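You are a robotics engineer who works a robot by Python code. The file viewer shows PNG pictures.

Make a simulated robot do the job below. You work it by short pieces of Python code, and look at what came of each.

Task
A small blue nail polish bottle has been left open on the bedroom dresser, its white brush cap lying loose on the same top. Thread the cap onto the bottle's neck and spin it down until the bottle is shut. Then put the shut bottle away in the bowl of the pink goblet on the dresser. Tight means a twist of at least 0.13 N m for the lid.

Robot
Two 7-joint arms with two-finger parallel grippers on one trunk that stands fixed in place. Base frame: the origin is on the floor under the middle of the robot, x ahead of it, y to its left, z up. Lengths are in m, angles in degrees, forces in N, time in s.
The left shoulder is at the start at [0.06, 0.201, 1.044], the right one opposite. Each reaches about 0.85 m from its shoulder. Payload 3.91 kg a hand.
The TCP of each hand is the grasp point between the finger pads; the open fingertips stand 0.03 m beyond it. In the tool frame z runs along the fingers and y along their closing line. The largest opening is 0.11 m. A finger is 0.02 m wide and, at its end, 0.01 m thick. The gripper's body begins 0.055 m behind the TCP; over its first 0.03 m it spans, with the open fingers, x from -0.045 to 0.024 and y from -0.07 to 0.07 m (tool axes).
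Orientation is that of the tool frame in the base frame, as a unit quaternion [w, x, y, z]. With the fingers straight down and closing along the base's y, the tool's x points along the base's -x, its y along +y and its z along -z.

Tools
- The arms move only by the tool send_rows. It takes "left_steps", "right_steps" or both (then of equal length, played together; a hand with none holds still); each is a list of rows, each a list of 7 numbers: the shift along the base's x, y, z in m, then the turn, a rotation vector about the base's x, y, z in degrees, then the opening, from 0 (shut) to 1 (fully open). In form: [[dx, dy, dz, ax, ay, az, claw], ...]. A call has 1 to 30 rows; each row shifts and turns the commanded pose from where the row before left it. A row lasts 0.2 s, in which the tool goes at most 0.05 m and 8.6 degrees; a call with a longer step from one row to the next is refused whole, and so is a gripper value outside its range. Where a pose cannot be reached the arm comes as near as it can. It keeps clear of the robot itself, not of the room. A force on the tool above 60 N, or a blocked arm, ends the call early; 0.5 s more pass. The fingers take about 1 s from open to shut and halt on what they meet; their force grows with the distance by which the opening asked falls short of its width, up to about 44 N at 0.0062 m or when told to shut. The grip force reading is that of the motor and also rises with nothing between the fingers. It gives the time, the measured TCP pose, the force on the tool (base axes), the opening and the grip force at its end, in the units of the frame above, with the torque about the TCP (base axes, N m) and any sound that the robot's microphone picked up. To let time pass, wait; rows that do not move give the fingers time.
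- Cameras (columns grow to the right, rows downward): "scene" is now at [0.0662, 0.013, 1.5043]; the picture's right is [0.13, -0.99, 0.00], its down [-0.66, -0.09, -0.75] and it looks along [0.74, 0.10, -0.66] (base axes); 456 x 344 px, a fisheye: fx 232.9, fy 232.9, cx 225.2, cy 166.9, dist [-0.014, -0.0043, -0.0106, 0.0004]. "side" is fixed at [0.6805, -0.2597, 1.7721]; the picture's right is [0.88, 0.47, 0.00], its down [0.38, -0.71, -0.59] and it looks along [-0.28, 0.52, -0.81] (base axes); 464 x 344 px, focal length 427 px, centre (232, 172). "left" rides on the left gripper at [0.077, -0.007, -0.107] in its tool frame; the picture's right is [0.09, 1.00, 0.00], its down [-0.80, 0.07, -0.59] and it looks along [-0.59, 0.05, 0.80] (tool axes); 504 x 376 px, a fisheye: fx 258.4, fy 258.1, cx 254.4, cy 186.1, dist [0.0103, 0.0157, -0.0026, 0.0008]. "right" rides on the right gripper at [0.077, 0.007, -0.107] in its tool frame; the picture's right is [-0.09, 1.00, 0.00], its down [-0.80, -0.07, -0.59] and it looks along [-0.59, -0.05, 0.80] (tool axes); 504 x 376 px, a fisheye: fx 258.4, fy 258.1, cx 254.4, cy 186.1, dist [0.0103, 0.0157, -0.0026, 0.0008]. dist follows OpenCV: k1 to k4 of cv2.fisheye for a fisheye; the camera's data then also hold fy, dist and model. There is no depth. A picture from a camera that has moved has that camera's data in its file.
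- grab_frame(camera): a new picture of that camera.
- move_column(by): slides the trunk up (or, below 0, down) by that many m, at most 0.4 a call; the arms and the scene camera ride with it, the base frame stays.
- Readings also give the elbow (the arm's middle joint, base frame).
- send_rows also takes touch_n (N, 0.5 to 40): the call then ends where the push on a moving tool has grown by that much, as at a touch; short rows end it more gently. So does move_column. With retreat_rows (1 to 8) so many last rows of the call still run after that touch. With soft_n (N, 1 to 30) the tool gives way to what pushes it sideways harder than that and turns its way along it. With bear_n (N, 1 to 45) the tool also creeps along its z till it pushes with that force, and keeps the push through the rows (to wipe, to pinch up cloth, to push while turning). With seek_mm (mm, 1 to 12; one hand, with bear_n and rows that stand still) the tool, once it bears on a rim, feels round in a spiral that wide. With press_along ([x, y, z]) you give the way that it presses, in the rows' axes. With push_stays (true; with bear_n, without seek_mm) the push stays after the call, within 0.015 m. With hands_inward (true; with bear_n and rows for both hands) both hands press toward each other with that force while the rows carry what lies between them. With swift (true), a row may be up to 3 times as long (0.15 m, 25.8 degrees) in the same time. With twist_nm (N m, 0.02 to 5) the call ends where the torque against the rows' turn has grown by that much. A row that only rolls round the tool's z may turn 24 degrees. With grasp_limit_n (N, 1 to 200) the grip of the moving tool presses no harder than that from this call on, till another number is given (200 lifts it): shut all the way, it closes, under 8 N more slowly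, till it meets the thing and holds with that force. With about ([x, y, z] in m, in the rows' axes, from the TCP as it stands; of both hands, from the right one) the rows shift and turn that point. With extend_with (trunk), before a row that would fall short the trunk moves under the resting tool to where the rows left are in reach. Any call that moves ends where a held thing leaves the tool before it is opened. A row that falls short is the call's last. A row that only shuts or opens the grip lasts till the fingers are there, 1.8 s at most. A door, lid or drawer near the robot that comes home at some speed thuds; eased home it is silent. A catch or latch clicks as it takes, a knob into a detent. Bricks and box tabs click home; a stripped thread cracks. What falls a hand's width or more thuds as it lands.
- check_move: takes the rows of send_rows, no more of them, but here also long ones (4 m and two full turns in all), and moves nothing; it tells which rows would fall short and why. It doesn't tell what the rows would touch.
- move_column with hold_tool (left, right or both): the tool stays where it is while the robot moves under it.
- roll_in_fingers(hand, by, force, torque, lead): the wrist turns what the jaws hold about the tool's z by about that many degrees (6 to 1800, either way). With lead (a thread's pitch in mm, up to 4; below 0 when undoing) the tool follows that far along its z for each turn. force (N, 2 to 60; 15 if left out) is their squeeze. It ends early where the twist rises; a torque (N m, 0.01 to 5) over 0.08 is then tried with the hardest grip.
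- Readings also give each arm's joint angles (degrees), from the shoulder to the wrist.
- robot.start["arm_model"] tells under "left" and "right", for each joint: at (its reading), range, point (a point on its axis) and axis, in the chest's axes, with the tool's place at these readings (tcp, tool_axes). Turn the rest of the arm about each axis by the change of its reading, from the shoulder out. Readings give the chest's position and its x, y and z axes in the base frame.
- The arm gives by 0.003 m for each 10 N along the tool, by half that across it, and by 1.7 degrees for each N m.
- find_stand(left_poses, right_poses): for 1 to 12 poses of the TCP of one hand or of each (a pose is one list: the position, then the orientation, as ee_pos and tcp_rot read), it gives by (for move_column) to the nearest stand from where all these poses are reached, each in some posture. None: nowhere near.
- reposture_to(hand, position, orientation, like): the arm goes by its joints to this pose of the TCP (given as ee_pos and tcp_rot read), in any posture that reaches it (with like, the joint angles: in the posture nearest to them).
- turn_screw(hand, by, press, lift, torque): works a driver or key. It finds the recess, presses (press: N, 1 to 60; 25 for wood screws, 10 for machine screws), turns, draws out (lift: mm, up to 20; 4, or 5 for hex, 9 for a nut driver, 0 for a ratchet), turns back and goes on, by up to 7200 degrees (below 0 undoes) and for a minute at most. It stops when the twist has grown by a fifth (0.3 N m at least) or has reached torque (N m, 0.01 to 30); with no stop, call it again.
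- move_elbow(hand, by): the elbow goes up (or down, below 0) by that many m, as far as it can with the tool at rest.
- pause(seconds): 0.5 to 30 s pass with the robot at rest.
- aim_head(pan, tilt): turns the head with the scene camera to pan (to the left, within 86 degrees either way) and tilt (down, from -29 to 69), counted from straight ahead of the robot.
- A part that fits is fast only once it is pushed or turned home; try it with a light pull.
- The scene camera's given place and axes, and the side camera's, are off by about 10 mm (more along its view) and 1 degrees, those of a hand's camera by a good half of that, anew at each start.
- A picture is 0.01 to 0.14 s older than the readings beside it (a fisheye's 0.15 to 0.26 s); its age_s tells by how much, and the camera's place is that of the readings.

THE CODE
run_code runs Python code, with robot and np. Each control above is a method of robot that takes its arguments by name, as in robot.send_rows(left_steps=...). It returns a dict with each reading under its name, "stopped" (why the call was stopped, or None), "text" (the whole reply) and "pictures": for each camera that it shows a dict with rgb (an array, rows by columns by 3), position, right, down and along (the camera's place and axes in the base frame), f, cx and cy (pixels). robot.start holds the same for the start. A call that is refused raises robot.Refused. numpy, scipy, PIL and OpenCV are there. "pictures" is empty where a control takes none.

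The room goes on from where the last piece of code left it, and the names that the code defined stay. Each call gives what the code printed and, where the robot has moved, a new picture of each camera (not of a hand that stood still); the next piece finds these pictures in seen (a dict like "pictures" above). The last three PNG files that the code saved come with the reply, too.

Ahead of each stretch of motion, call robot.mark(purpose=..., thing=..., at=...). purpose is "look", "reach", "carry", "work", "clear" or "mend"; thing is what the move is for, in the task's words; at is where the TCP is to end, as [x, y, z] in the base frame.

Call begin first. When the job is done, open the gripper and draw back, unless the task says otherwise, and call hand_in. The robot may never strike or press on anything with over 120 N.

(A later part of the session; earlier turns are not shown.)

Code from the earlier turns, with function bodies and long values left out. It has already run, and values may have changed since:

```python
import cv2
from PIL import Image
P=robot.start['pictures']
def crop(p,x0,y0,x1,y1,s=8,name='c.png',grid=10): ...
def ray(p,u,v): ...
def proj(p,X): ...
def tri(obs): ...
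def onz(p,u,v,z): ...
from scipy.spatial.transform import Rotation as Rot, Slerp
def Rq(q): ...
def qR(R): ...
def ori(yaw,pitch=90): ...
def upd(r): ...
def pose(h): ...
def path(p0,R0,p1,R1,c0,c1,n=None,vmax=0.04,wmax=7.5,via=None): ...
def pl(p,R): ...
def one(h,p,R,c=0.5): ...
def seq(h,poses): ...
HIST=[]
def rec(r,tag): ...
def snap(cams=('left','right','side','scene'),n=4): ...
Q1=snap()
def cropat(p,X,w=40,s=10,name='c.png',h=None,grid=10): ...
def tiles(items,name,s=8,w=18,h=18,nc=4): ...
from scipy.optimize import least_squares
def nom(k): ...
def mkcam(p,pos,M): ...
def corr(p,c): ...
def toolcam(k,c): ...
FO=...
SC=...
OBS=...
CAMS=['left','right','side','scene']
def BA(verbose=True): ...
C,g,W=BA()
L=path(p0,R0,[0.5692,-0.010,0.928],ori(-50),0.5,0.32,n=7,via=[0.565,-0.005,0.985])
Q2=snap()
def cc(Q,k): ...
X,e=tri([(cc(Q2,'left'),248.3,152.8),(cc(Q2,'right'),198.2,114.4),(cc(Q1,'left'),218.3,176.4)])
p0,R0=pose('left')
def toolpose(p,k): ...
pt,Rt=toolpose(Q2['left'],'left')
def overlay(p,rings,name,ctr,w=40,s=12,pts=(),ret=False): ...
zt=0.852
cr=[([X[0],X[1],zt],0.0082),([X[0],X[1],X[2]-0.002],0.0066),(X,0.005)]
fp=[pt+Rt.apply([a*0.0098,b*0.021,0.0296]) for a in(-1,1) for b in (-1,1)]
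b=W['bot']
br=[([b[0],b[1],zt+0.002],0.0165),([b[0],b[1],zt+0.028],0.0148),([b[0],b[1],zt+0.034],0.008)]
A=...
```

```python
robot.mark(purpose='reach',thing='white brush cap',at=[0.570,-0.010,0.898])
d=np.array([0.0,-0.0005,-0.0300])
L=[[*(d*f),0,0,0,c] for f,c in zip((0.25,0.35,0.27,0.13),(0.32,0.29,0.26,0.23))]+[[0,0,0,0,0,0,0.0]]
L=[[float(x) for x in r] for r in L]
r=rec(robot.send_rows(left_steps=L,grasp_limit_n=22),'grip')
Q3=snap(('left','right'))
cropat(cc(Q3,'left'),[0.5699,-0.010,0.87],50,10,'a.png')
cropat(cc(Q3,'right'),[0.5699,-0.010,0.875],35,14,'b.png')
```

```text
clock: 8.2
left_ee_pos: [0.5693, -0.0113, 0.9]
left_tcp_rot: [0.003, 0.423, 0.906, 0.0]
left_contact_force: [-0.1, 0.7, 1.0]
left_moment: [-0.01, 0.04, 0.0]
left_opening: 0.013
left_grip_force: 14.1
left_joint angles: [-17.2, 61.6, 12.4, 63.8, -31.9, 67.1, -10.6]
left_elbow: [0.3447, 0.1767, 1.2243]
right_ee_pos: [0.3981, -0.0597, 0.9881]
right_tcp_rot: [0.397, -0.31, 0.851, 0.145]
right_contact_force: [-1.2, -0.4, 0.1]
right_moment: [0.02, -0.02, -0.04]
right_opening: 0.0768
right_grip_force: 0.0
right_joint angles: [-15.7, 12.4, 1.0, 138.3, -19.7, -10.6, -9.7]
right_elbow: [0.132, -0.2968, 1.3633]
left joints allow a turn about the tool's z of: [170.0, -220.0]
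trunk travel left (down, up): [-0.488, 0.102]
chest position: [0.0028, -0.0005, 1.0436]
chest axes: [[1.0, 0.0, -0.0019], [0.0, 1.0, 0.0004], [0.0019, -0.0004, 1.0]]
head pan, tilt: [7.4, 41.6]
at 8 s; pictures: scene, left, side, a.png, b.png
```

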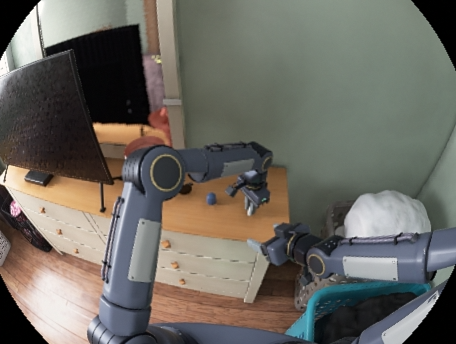

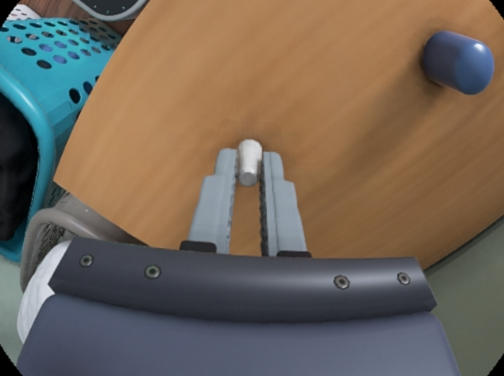

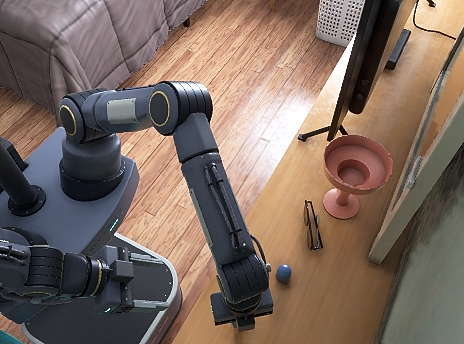

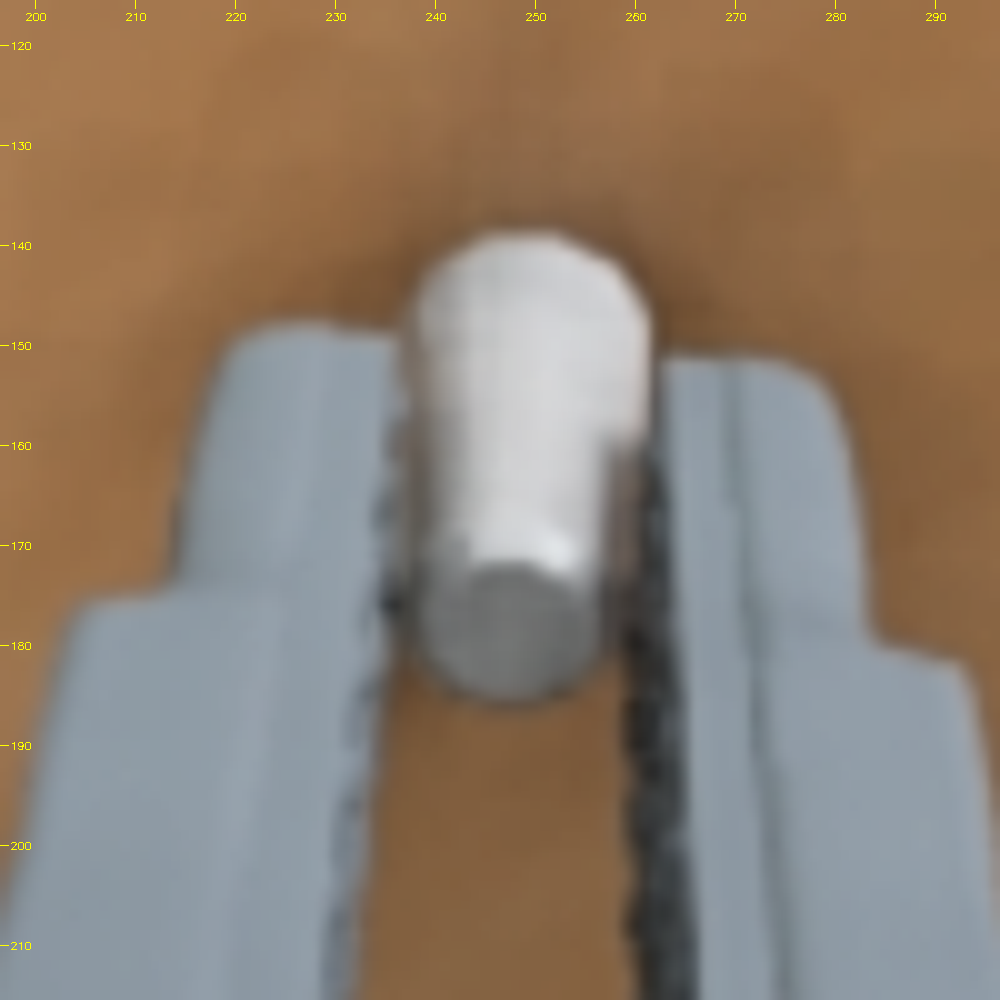

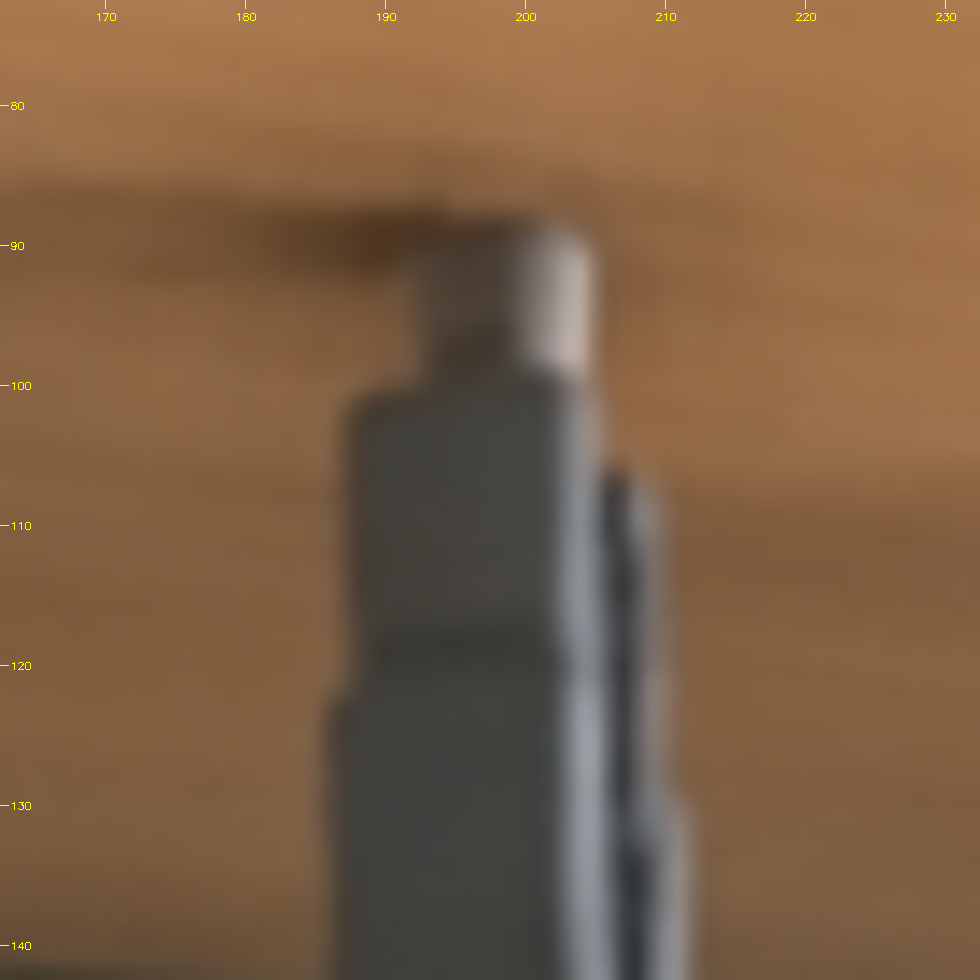

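```python
TL=toolcam('left',C['left']); TR=toolcam('right',C['right'])
pt,Rt=toolpose(Q3['left'],'left'); print(pt,(Rt*ori(-50).inv()).as_rotvec(degrees=True))
Xt=onz(cc(Q3,'left'),247.5,178.5,0.8838); print('cap top',Xt,Rt.inv().apply(Xt-pt))
print('near rim', Rt.inv().apply(onz(cc(Q3,'left'),249.5,138.5,0.852)-pt))
from scipy.ndimage import map_coordinates
from scipy.spatial import ConvexHull
def outline(p,ctr,rmax,n=48):
    a=p['rgb'].astype(float); f=(a[...,2]-a[...,0])/(a.sum(2)+30)
    f2=a[...,0]
    c=proj(p,ctr); out=[]
    for t in np.linspace(0,2*np.pi,n,endpoint=False):
        rr=np.arange(0,rmax,0.1); x=c[0]+rr*np.cos(t); y=c[1]+rr*np.sin(t)
        v=map_coordinates(f,[y,x],order=1); i=np.argmax(v<-0.085)
        if i>0: out.append((x[i],y[i]))
    return np.array(out)
def botrings(x):
    cx,cy,z0,r0,z1,r1,z2=x
    R=[(z0+0.0003,r0-0.0015),(z0+0.002,r0),(z1,r1)]
    h=z2-z1
    for s in (0.9,0.75,0.5,0.25,0.02): R.append((z1+h*(1-s*s),r1*s))
    return [([cx,cy,z],r) for z,r in R]
def projN(p,X):
    c=(X-p['position'])@np.c_[p['right'],p['down'],p['along']]
    if p.get('model')=='fisheye':
        r=np.hypot(c[:,0],c[:,1]); t=np.arctan2(r,c[:,2]); k=p['dist']
        xy=c[:,:2]*(t*(1+k[0]*t**2+k[1]*t**4+k[2]*t**6+k[3]*t**8)/r)[:,None]
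    else: xy=c[:,:2]/c[:,2:]
    return xy*[p['f'],p.get('fy',p['f'])]+[p['cx'],p['cy']]
tt=np.linspace(0,2*np.pi,72,endpoint=False); CIRC=np.c_[np.cos(tt),np.sin(tt),0*tt]
def sildist(p,rings,pts):
    uv=projN(p,np.vstack([np.array(c)+r*CIRC for c,r in rings])); E=ConvexHull(uv).equations
    return (pts@E[:,:2].T+E[:,2]).max(1)
views=[(cc(Q1,'left'),32),(cc(Q2,'left'),45),(cc(Q3,'left'),48),(cc(Q2,'right'),17),(cc(P,'side'),14),(cc(P,'right'),12)]
ctr=W['bot']+[0,0,.002]
OL=[outline(p,ctr,r) for p,r in views]
def fb(x): return np.concatenate([sildist(p,botrings(x),o) for (p,_),o in zip(views,OL)])
sol=least_squares(fb,[0.6037,0.1297,0.852,0.017,0.885,0.015,0.892],loss='soft_l1',f_scale=0.5,x_scale=1e-3,diff_step=1e-5)
BX=sol.x;print(BX,np.std(sol.fun))
A=np.vstack([np.hstack([overlay(cc(Q,k),botrings(BX),None,ctr,w,s,[],True) for Q,k,w,s in row]) for row in [[(Q1,'left',30,10),(Q3,'left',50,6)],[(Q2,'right',20,15),(P,'side',15,20)]]])
Image.fromarray(A).save('b.png')
```

```text
[ 0.5699 -0.0088  0.8993] [-0.1185 -0.2861 -0.2032]
cap top [ 0.5702 -0.0094  0.8838] [-0.0006 -0.0001  0.0155]
near rim [ 0.0086 -0.0002  0.0472]
[0.6037 0.1304 0.854  0.0171 0.8865 0.0158 0.8931] 0.45068266982630373
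at 8 s; pictures: b.png
```

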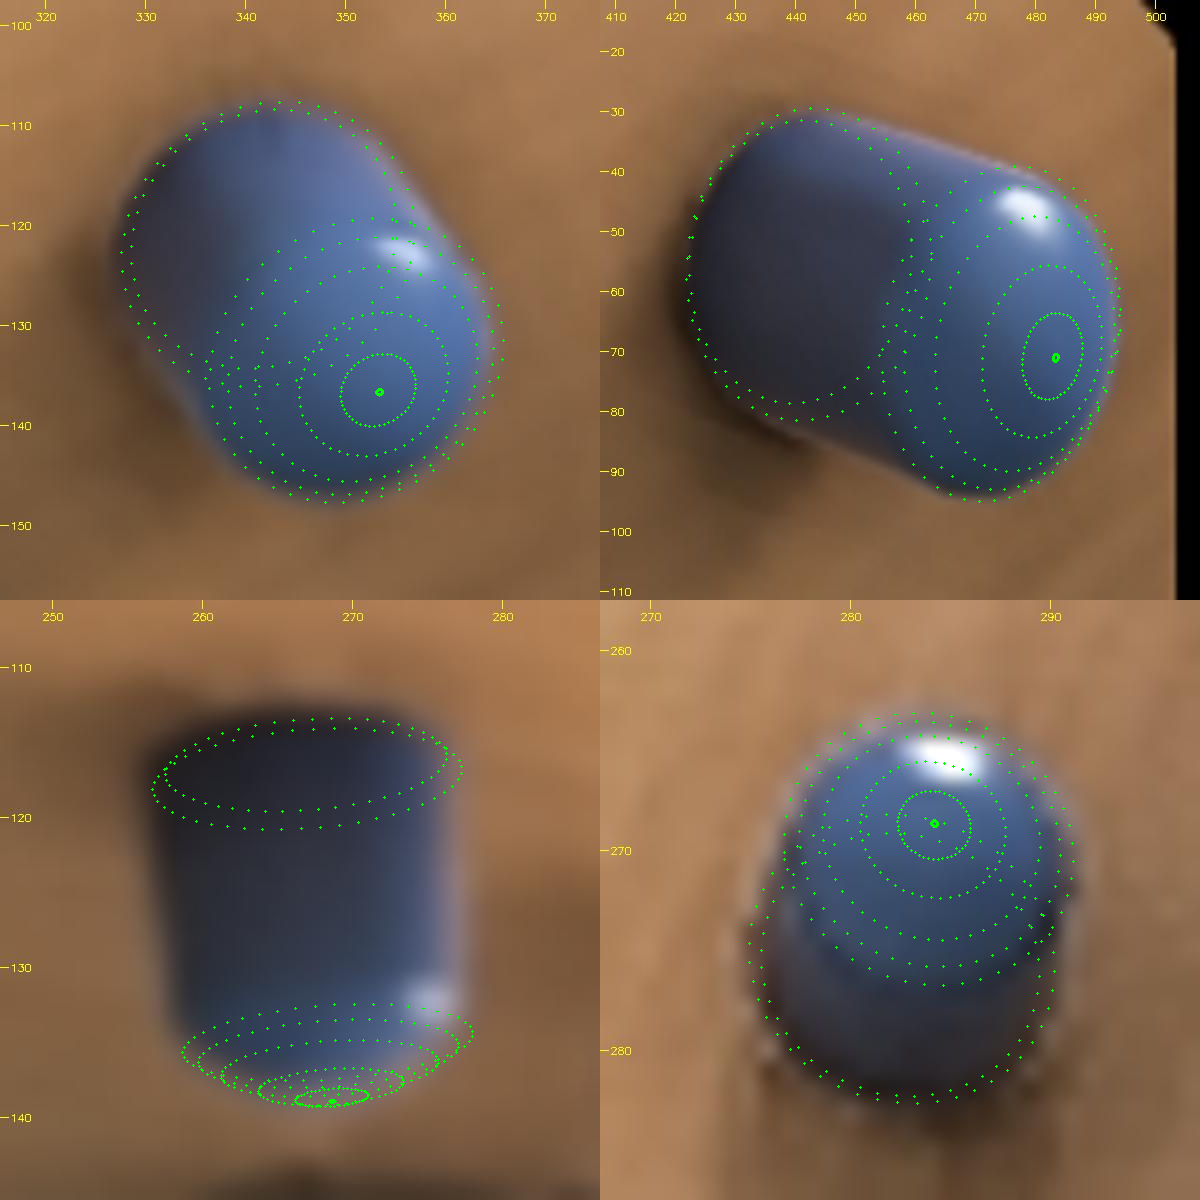

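```python
B=np.array([0.6037,0.1301,0.8712]); RG=ori(40,36); zr=RG.as_matrix()[:,2]
Gr=B-0.018*zr
pl0=np.array([0.5696,-0.0103,0.8990])
L=path(pl0,ori(-50),[0.6037,0.1301,0.957],ori(-50),0,0,n=9,via=[0.570,0.0,0.975])+[[0,0,0,0,0,0,0.0]]*3
p0,R0=pose('right')
Rr=[[0,0,0,0,0,0,0.7]]*2+path(p0,R0,Gr-0.035*zr,RG,0.7,0.5,n=10)
print(robot.check_move(left_steps=L,right_steps=Rr)['text'])
robot.mark(purpose='carry',thing='white brush cap',at=[0.6037,0.1301,0.957])
r=rec(robot.send_rows(left_steps=L,right_steps=Rr),'over')
Q4=snap()
cropat(cc(Q4,'left'),[0.6037,0.1301,0.895],50,10,'a.png')
cropat(cc(Q4,'right'),[0.6037,0.1301,0.89],70,7,'b.png')
```

```text
every row is in reach
clock: 11.9
left_ee_pos: [0.6037, 0.1305, 0.9576]
left_tcp_rot: [0.003, 0.423, 0.906, 0.0]
left_contact_force: [-0.3, 0.9, 0.0]
left_moment: [-0.02, -0.01, -0.04]
left_opening: 0.0129
left_grip_force: 20.3
left_joint angles: [-4.5, 51.9, 13.8, 62.0, -31.6, 74.2, -25.9]
left_elbow: [0.3258, 0.2528, 1.2427]
right_ee_pos: [0.5694, 0.1004, 0.903]
right_tcp_rot: [0.426, -0.303, 0.839, 0.155]
right_contact_force: [0.1, -0.3, -0.8]
right_moment: [0.04, 0.02, 0.01]
right_opening: 0.0551
right_grip_force: 0.1
right_joint angles: [-28.2, 55.1, -4.3, 97.9, -7.1, -16.2, -12.7]
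right_elbow: [0.305, -0.1455, 1.2715]
left joints allow a turn about the tool's z of: [160.0, -230.0]
right joints allow a turn about the tool's z of: [320.0, -240.0]
trunk travel left (down, up): [-0.488, 0.102]
chest position: [0.002, -0.0002, 1.0433]
chest axes: [[1.0, 0.0, -0.0026], [0.0, 1.0, -0.0004], [0.0026, 0.0004, 1.0]]
head pan, tilt: [7.4, 41.6]
at 12 s; pictures: scene, right, left, side, a.png, b.png
```

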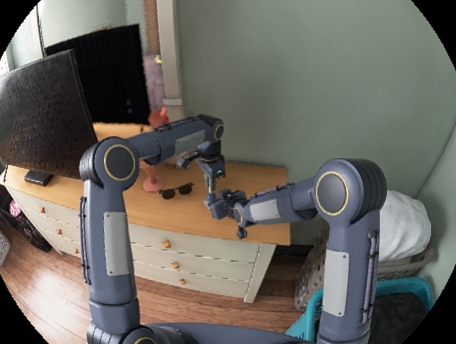

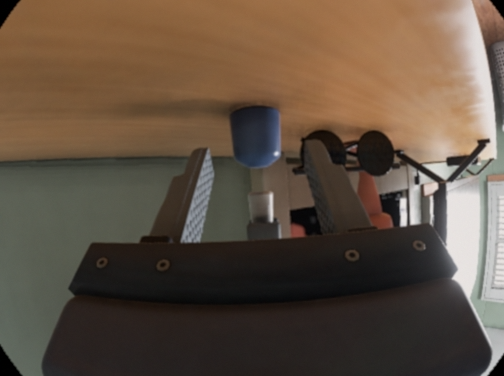

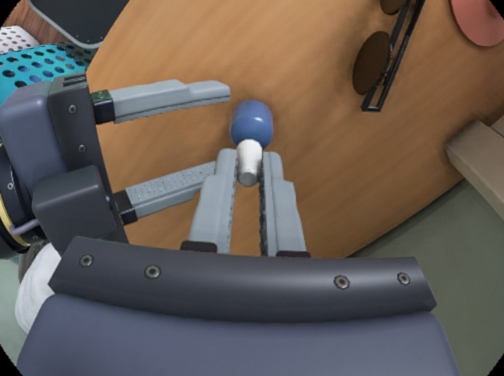

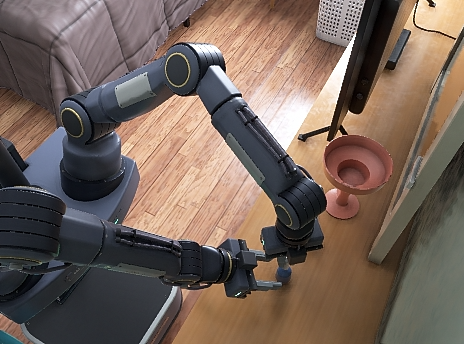

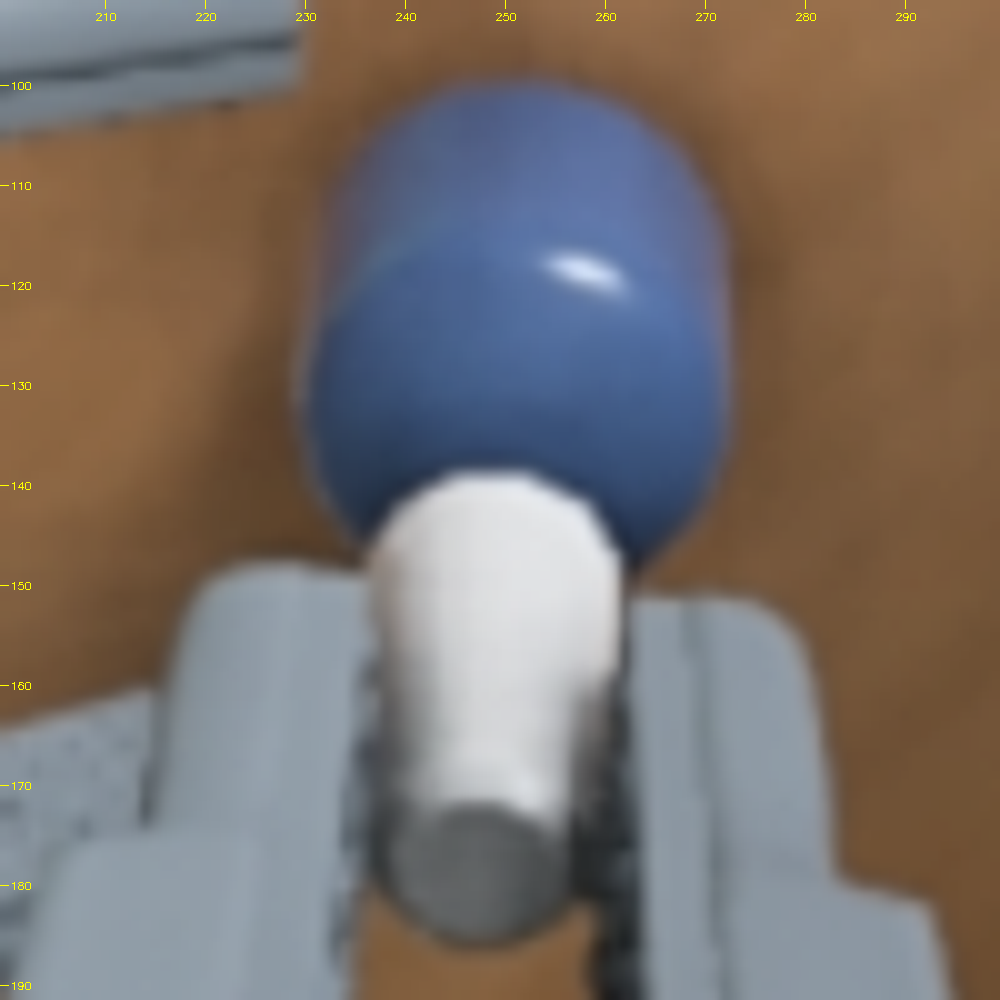

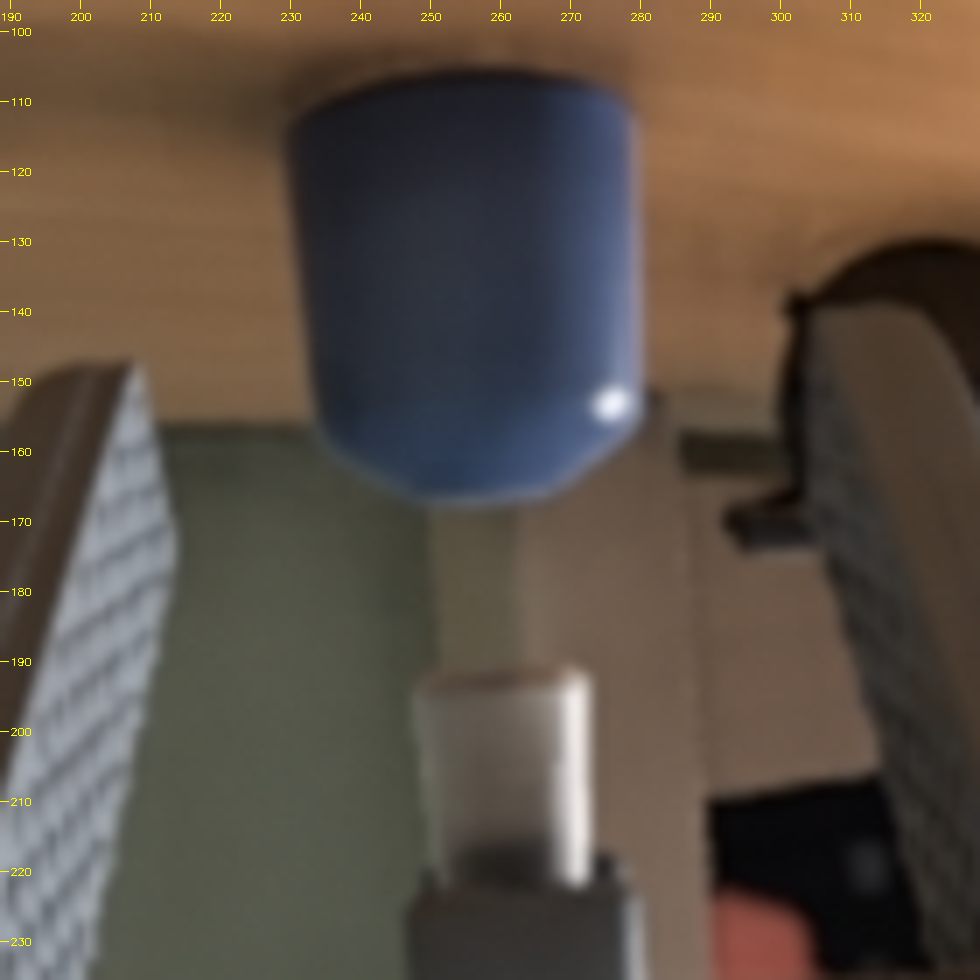

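```python
pr,Rr_=toolpose(Q4['right'],'right'); pt,Rt=toolpose(Q4['left'],'left')
print('right',pr,(Rr_*RG.inv()).as_rotvec(degrees=True),'cmd',Gr-0.035*zr); print('left',pt,(Rt*ori(-50).inv()).as_rotvec(degrees=True))
def botrings(x):
    cx,cy,z0,r0,z1,r1,z2,r2=x
    return [([cx,cy,z],r) for z,r in [(z0+0.0003,r0-0.0015),(z0+0.002,r0),(z1,r1),(z2,r2)]]
oR=np.array([(229.3,115),(230.3,130),(232,148),(233,156.5),(240,163),(247,166.8),(257,167.6),(267,165.8),(274,161.8),(280.3,156),(280.3,145),(279.8,128),(279,114),(272,107.5),(257,105.3),(242,107.2)])
oL=np.array([(229.3,133),(230.3,120),(232.5,110),(240,101.5),(251,98.7),(262,101.3),(270,109),(272.6,120),(273,132),(270,142),(265,147.5),(233,143.5)])
vs=[(cc(Q4,'right'),oR),(cc(Q4,'left'),oL)]
sol=least_squares(lambda x:np.concatenate([sildist(p,botrings(x),o) for p,o in vs]),[0.6037,0.1297,0.852,0.017,0.886,0.0155,0.893,0.007],x_scale=1e-3,diff_step=1e-5)
BX=sol.x;print(BX,np.std(sol.fun))
Bc=np.array([BX[0],BX[1],0.871]); print('bottle axis in right tool',Rr_.inv().apply(Bc-pr))
Xc,e=tri([(cc(Q4,'right'),260.3,192.3),(cc(Q4,'left'),249,150.5)]);print('cap rim centre',Xc,e,Rt.inv().apply(Xc-pt))
print('table from right fingers: TCP z',pr[2])
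A=np.hstack([overlay(cc(Q4,k),botrings(BX)+[(Xc,0.0082)],None,[BX[0],BX[1],0.89],60,5,[],True) for k in('left','right')]); Image.fromarray(A).save('a.png')
```

```text
right [0.5698 0.1013 0.9033] [ 0.1294  0.1177 -0.0931] cmd [0.5709 0.1025 0.9024]
left [0.6027 0.1305 0.9556] [-0.1887 -0.3628 -0.0874]
[0.6048 0.1301 0.8516 0.0184 0.8819 0.0161 0.8896 0.0098] 0.8451501724439665
bottle axis in right tool [-0.0005 -0.0005  0.0557]
cap rim centre [0.6037 0.1297 0.9076] [0.0003, 0.0003] [-0.0009  0.0001  0.048 ]
table from right fingers: TCP z 0.9033108233655931
at 12 s; pictures: a.png
```

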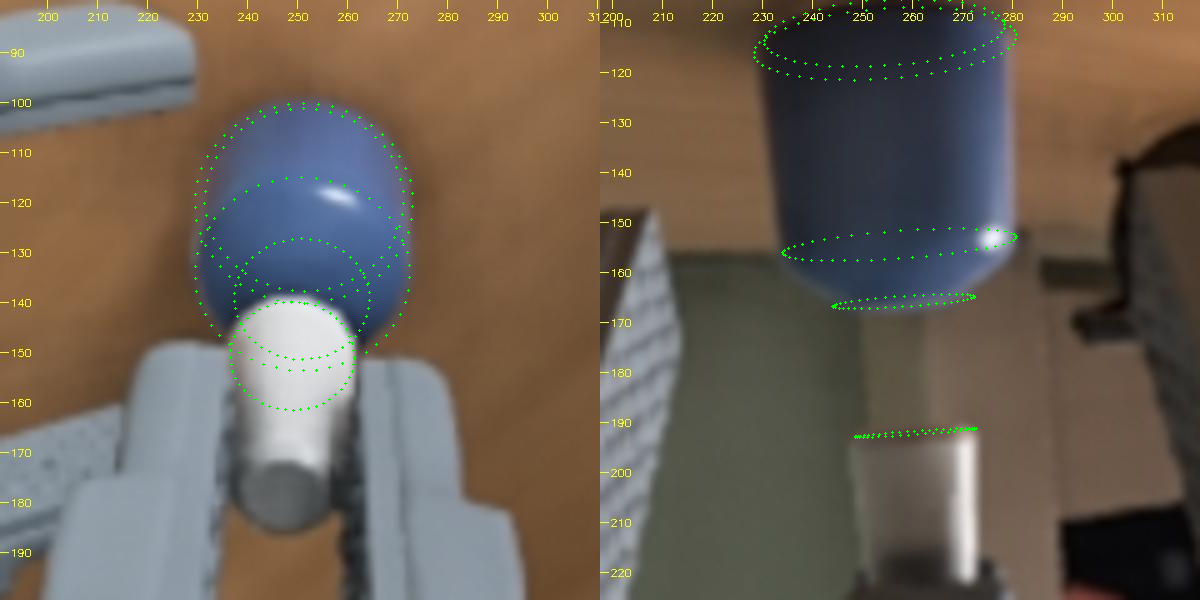

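```python
fr=(0.2,0.3,0.3,0.2)
dR=0.0365*zr+np.array([0.0003,-0.0004,0.0]); dL=np.array([0.0005,0.0003,-0.010])
Rr=[[*map(float,dR*f),0,0,0,0.5] for f in fr]+[[0,0,0,0,0,0,0.0]]
L=[[*map(float,dL*f),0,0,0,0.0] for f in fr]+[[0,0,0,0,0,0,0.0]]
print(robot.check_move(left_steps=L,right_steps=Rr)['text'])
robot.mark(purpose='reach',thing='blue nail polish bottle',at=[0.5928,0.1207,0.8815])
r=rec(robot.send_rows(left_steps=L,right_steps=Rr,grasp_limit_n=30),'hold')
Q5=snap()
cropat(cc(Q5,'left'),[0.6040,0.1301,0.890],50,10,'a.png')
cropat(cc(Q5,'right'),[0.6040,0.1301,0.885],70,7,'b.png')
```

```text
every row is in reach
clock: 15.0
left_ee_pos: [0.6038, 0.1304, 0.9485]
left_tcp_rot: [0.002, 0.423, 0.906, -0.001]
left_contact_force: [0.5, -0.5, -0.2]
left_moment: [-0.04, 0.02, -0.04]
left_opening: 0.0129
left_grip_force: 26.3
left_joint angles: [-4.2, 52.5, 13.6, 62.4, -31.7, 73.2, -25.8]
left_elbow: [0.3283, 0.2533, 1.2416]
right_ee_pos: [0.5925, 0.118, 0.8823]
right_tcp_rot: [0.426, -0.304, 0.838, 0.156]
right_contact_force: [-0.1, 0.0, -0.6]
right_moment: [-0.01, 0.02, 0.0]
right_opening: 0.0336
right_grip_force: 26.0
right_joint angles: [-27.6, 60.9, -3.8, 90.6, -7.3, -14.6, -12.6]
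right_elbow: [0.3181, -0.131, 1.2432]
left joints allow a turn about the tool's z of: [160.0, -240.0]
right joints allow a turn about the tool's z of: [330.0, -280.0]
trunk travel left (down, up): [-0.488, 0.102]
chest position: [0.0021, -0.0002, 1.0433]
chest axes: [[1.0, 0.0, -0.0027], [0.0, 1.0, -0.0005], [0.0027, 0.0005, 1.0]]
head pan, tilt: [7.4, 41.6]
at 15 s; pictures: scene, right, left, side, a.png, b.png
```

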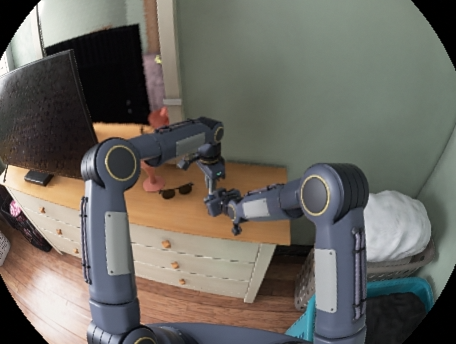

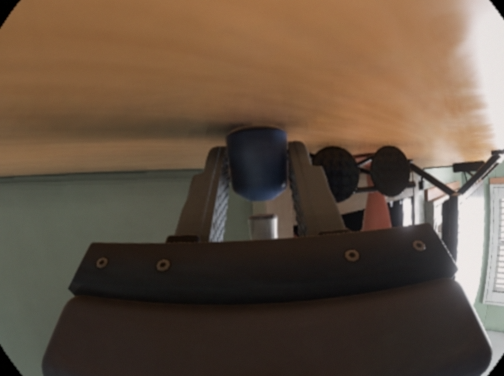

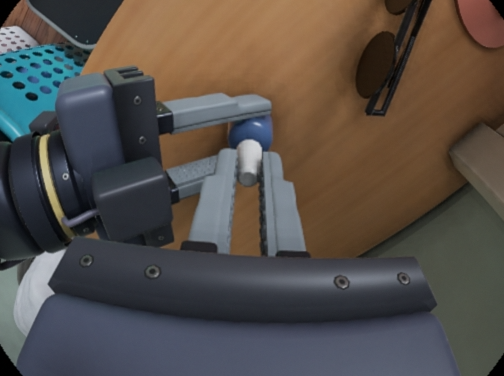

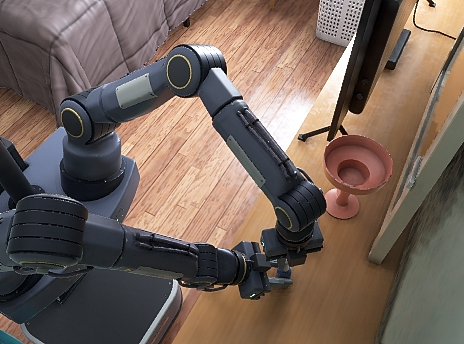

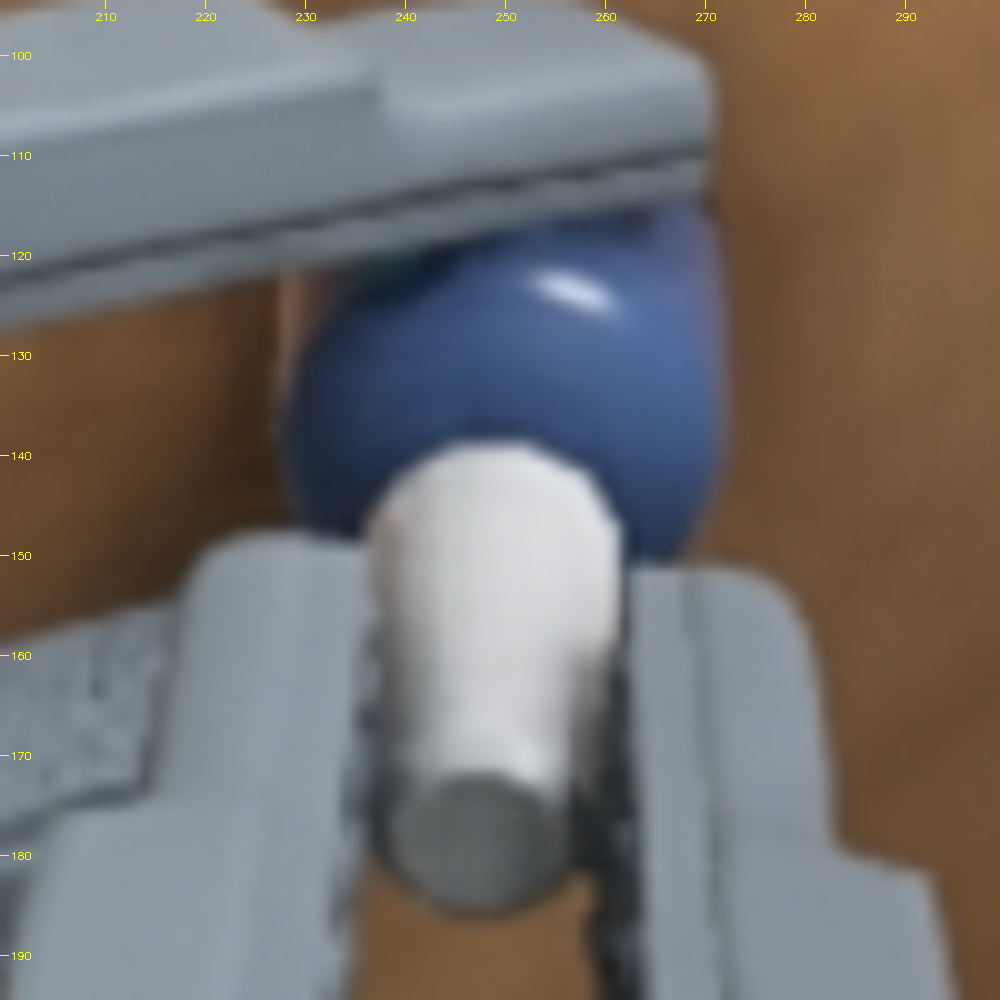

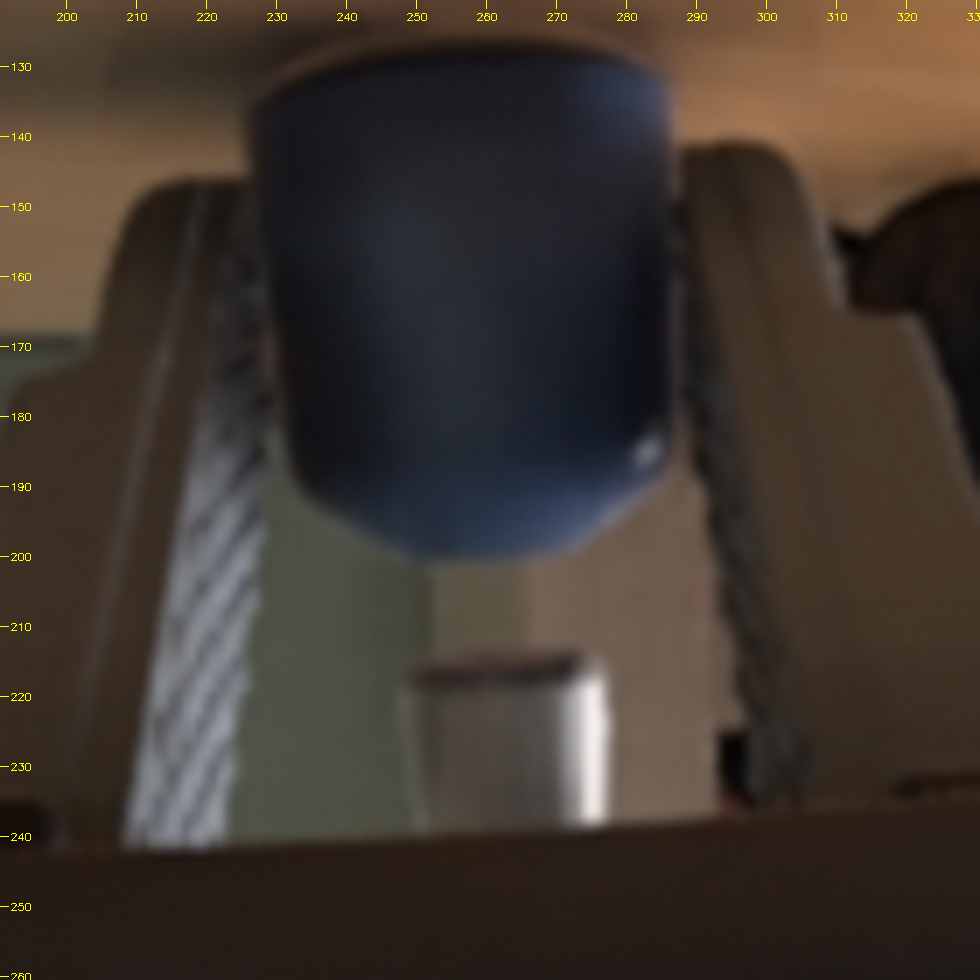

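```python
robot.mark(purpose='carry',thing='white brush cap',at=[0.6042,0.1299,0.938])
L=[[0.0004,-0.0005,-0.003,0,0,0,0],[0,0,-0.003,0,0,0,0]]+[[0,0,-0.0015,0,0,0,0]]*6
r=rec(robot.send_rows(left_steps=L,touch_n=3),'touch')
Q6=snap(('left','right'))
cropat(cc(Q6,'left'),[0.6040,0.1301,0.890],50,10,'a.png')
cropat(cc(Q6,'right'),[0.6040,0.1301,0.885],70,7,'b.png')
```

```text
clock: 16.2
left_ee_pos: [0.6043, 0.1298, 0.9428]
left_tcp_rot: [0.002, 0.423, 0.906, -0.001]
left_contact_force: [-0.1, -0.8, 0.6]
left_moment: [-0.02, 0.02, 0.01]
left_opening: 0.0129
left_grip_force: 25.8
left_joint angles: [-4.1, 52.9, 13.5, 62.6, -31.8, 72.6, -25.8]
left_elbow: [0.3287, 0.2547, 1.2386]
right_ee_pos: [0.5925, 0.1181, 0.8824]
right_tcp_rot: [0.426, -0.304, 0.838, 0.156]
right_contact_force: [0.8, 0.7, 0.5]
right_moment: [-0.01, 0.0, 0.01]
right_opening: 0.0336
right_grip_force: 26.3
right_joint angles: [-27.6, 60.9, -3.8, 90.5, -7.3, -14.6, -12.6]
right_elbow: [0.3181, -0.131, 1.2432]
left joints allow a turn about the tool's z of: [160.0, -240.0]
trunk travel left (down, up): [-0.487, 0.103]
chest position: [0.0021, -0.0002, 1.0433]
chest axes: [[1.0, 0.0, -0.0027], [0.0, 1.0, -0.0005], [0.0027, 0.0005, 1.0]]
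head pan, tilt: [7.4, 41.6]
stopped in row 3 (left hand): the force on the tool changed by as much as was asked; the commanded pose now lies on the row's line, as far along as the tool got
at 16 s; pictures: scene, left, side, a.png, b.png
```

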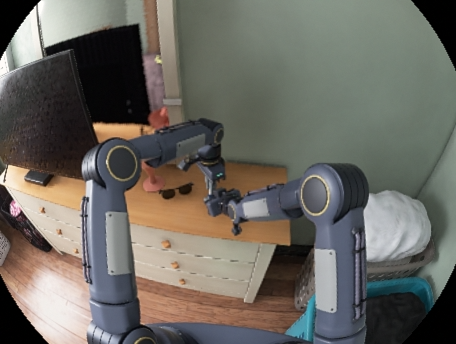

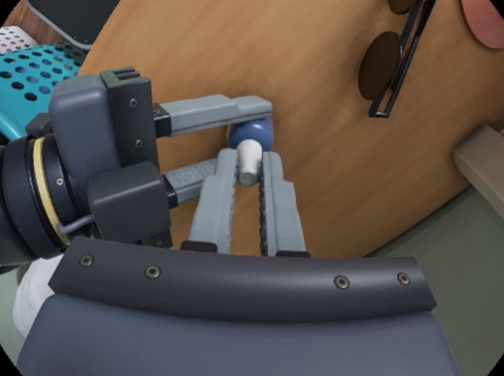

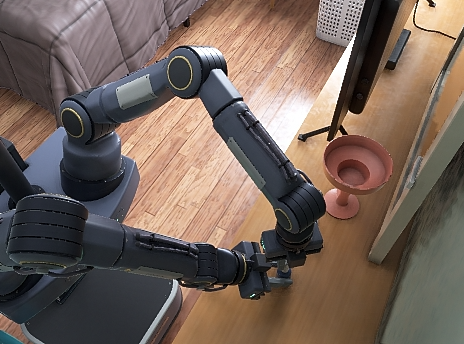

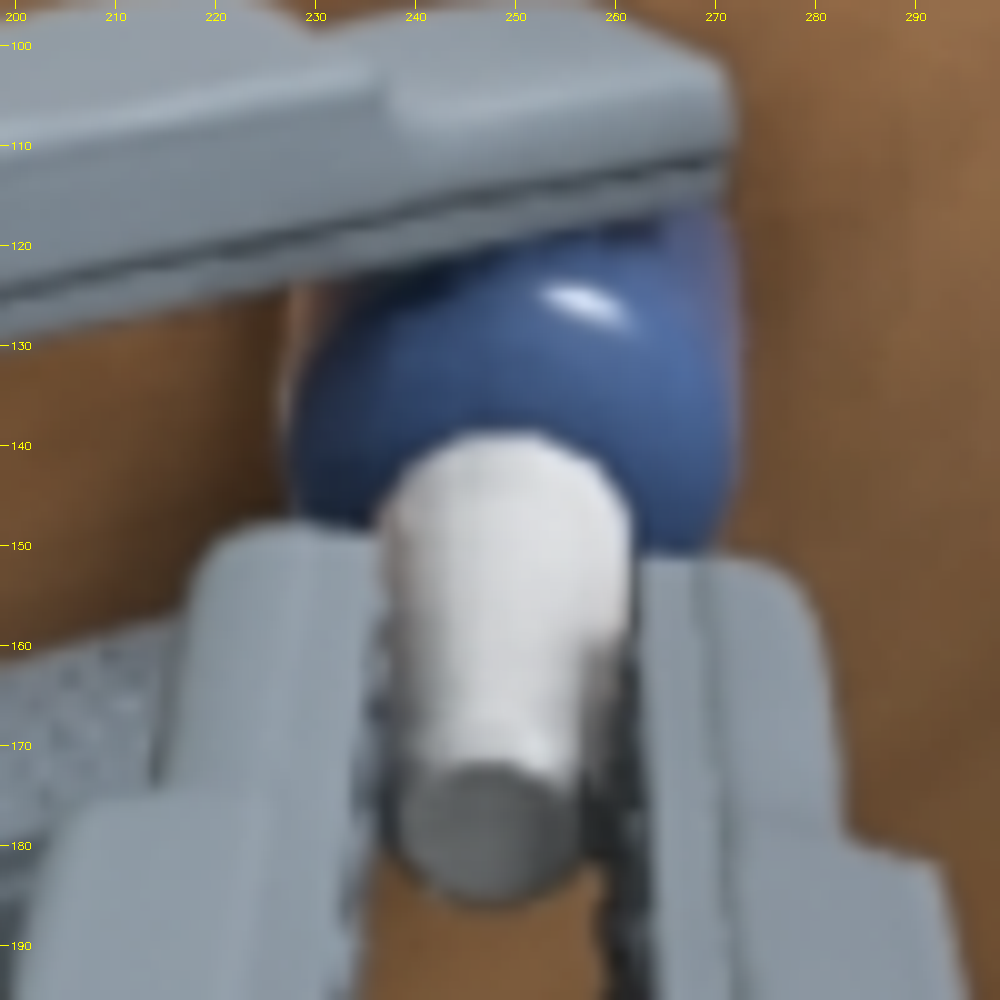

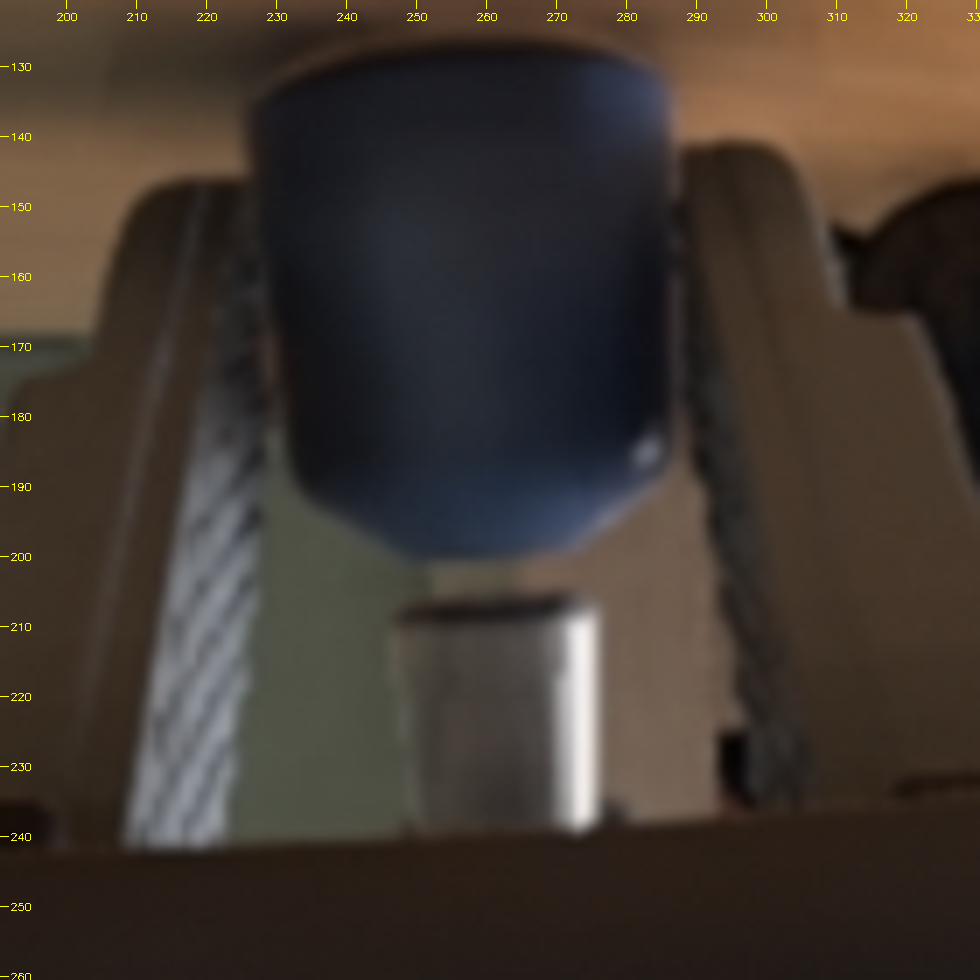

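```python
robot.mark(purpose='work',thing='white brush cap',at=[0.6042,0.1299,0.939])
r=rec(robot.send_rows(left_steps=[[0,0,0,0,0,0,0]]*5,bear_n=5),'seat')
Q7=snap(('left','right'))
cropat(cc(Q7,'left'),[0.6040,0.1301,0.890],50,10,'a.png')
cropat(cc(Q7,'right'),[0.6040,0.1301,0.885],70,7,'b.png')
```

```text
clock: 17.3
left_ee_pos: [0.6043, 0.13, 0.9427]
left_tcp_rot: [0.002, 0.423, 0.906, -0.001]
left_contact_force: [-0.3, -0.5, 5.5]
left_mean force: [-0.74, -0.37, 4.73]
left_moment: [-0.05, 0.1, -0.04]
left_opening: 0.0128
left_grip_force: 26.2
left_joint angles: [-4.0, 53.0, 13.5, 62.5, -31.7, 72.5, -25.8]
left_elbow: [0.3287, 0.2547, 1.2386]
right_ee_pos: [0.5925, 0.1181, 0.8823]
right_tcp_rot: [0.425, -0.304, 0.838, 0.155]
right_contact_force: [0.5, -0.2, 0.4]
right_mean force: [1.03, 0.47, -0.18]
right_moment: [-0.06, 0.04, 0.0]
right_opening: 0.0336
right_grip_force: 26.3
right_joint angles: [-27.5, 61.0, -3.8, 90.4, -7.3, -14.6, -12.5]
right_elbow: [0.3229, -0.1316, 1.244]
left joints allow a turn about the tool's z of: [160.0, -240.0]
trunk travel left (down, up): [-0.487, 0.103]
chest position: [0.0018, -0.0002, 1.0434]
chest axes: [[1.0, 0.0, -0.0023], [0.0, 1.0, -0.0005], [0.0023, 0.0005, 1.0]]
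head pan, tilt: [7.4, 41.6]
at 17 s; pictures: scene, side, a.png, b.png
```

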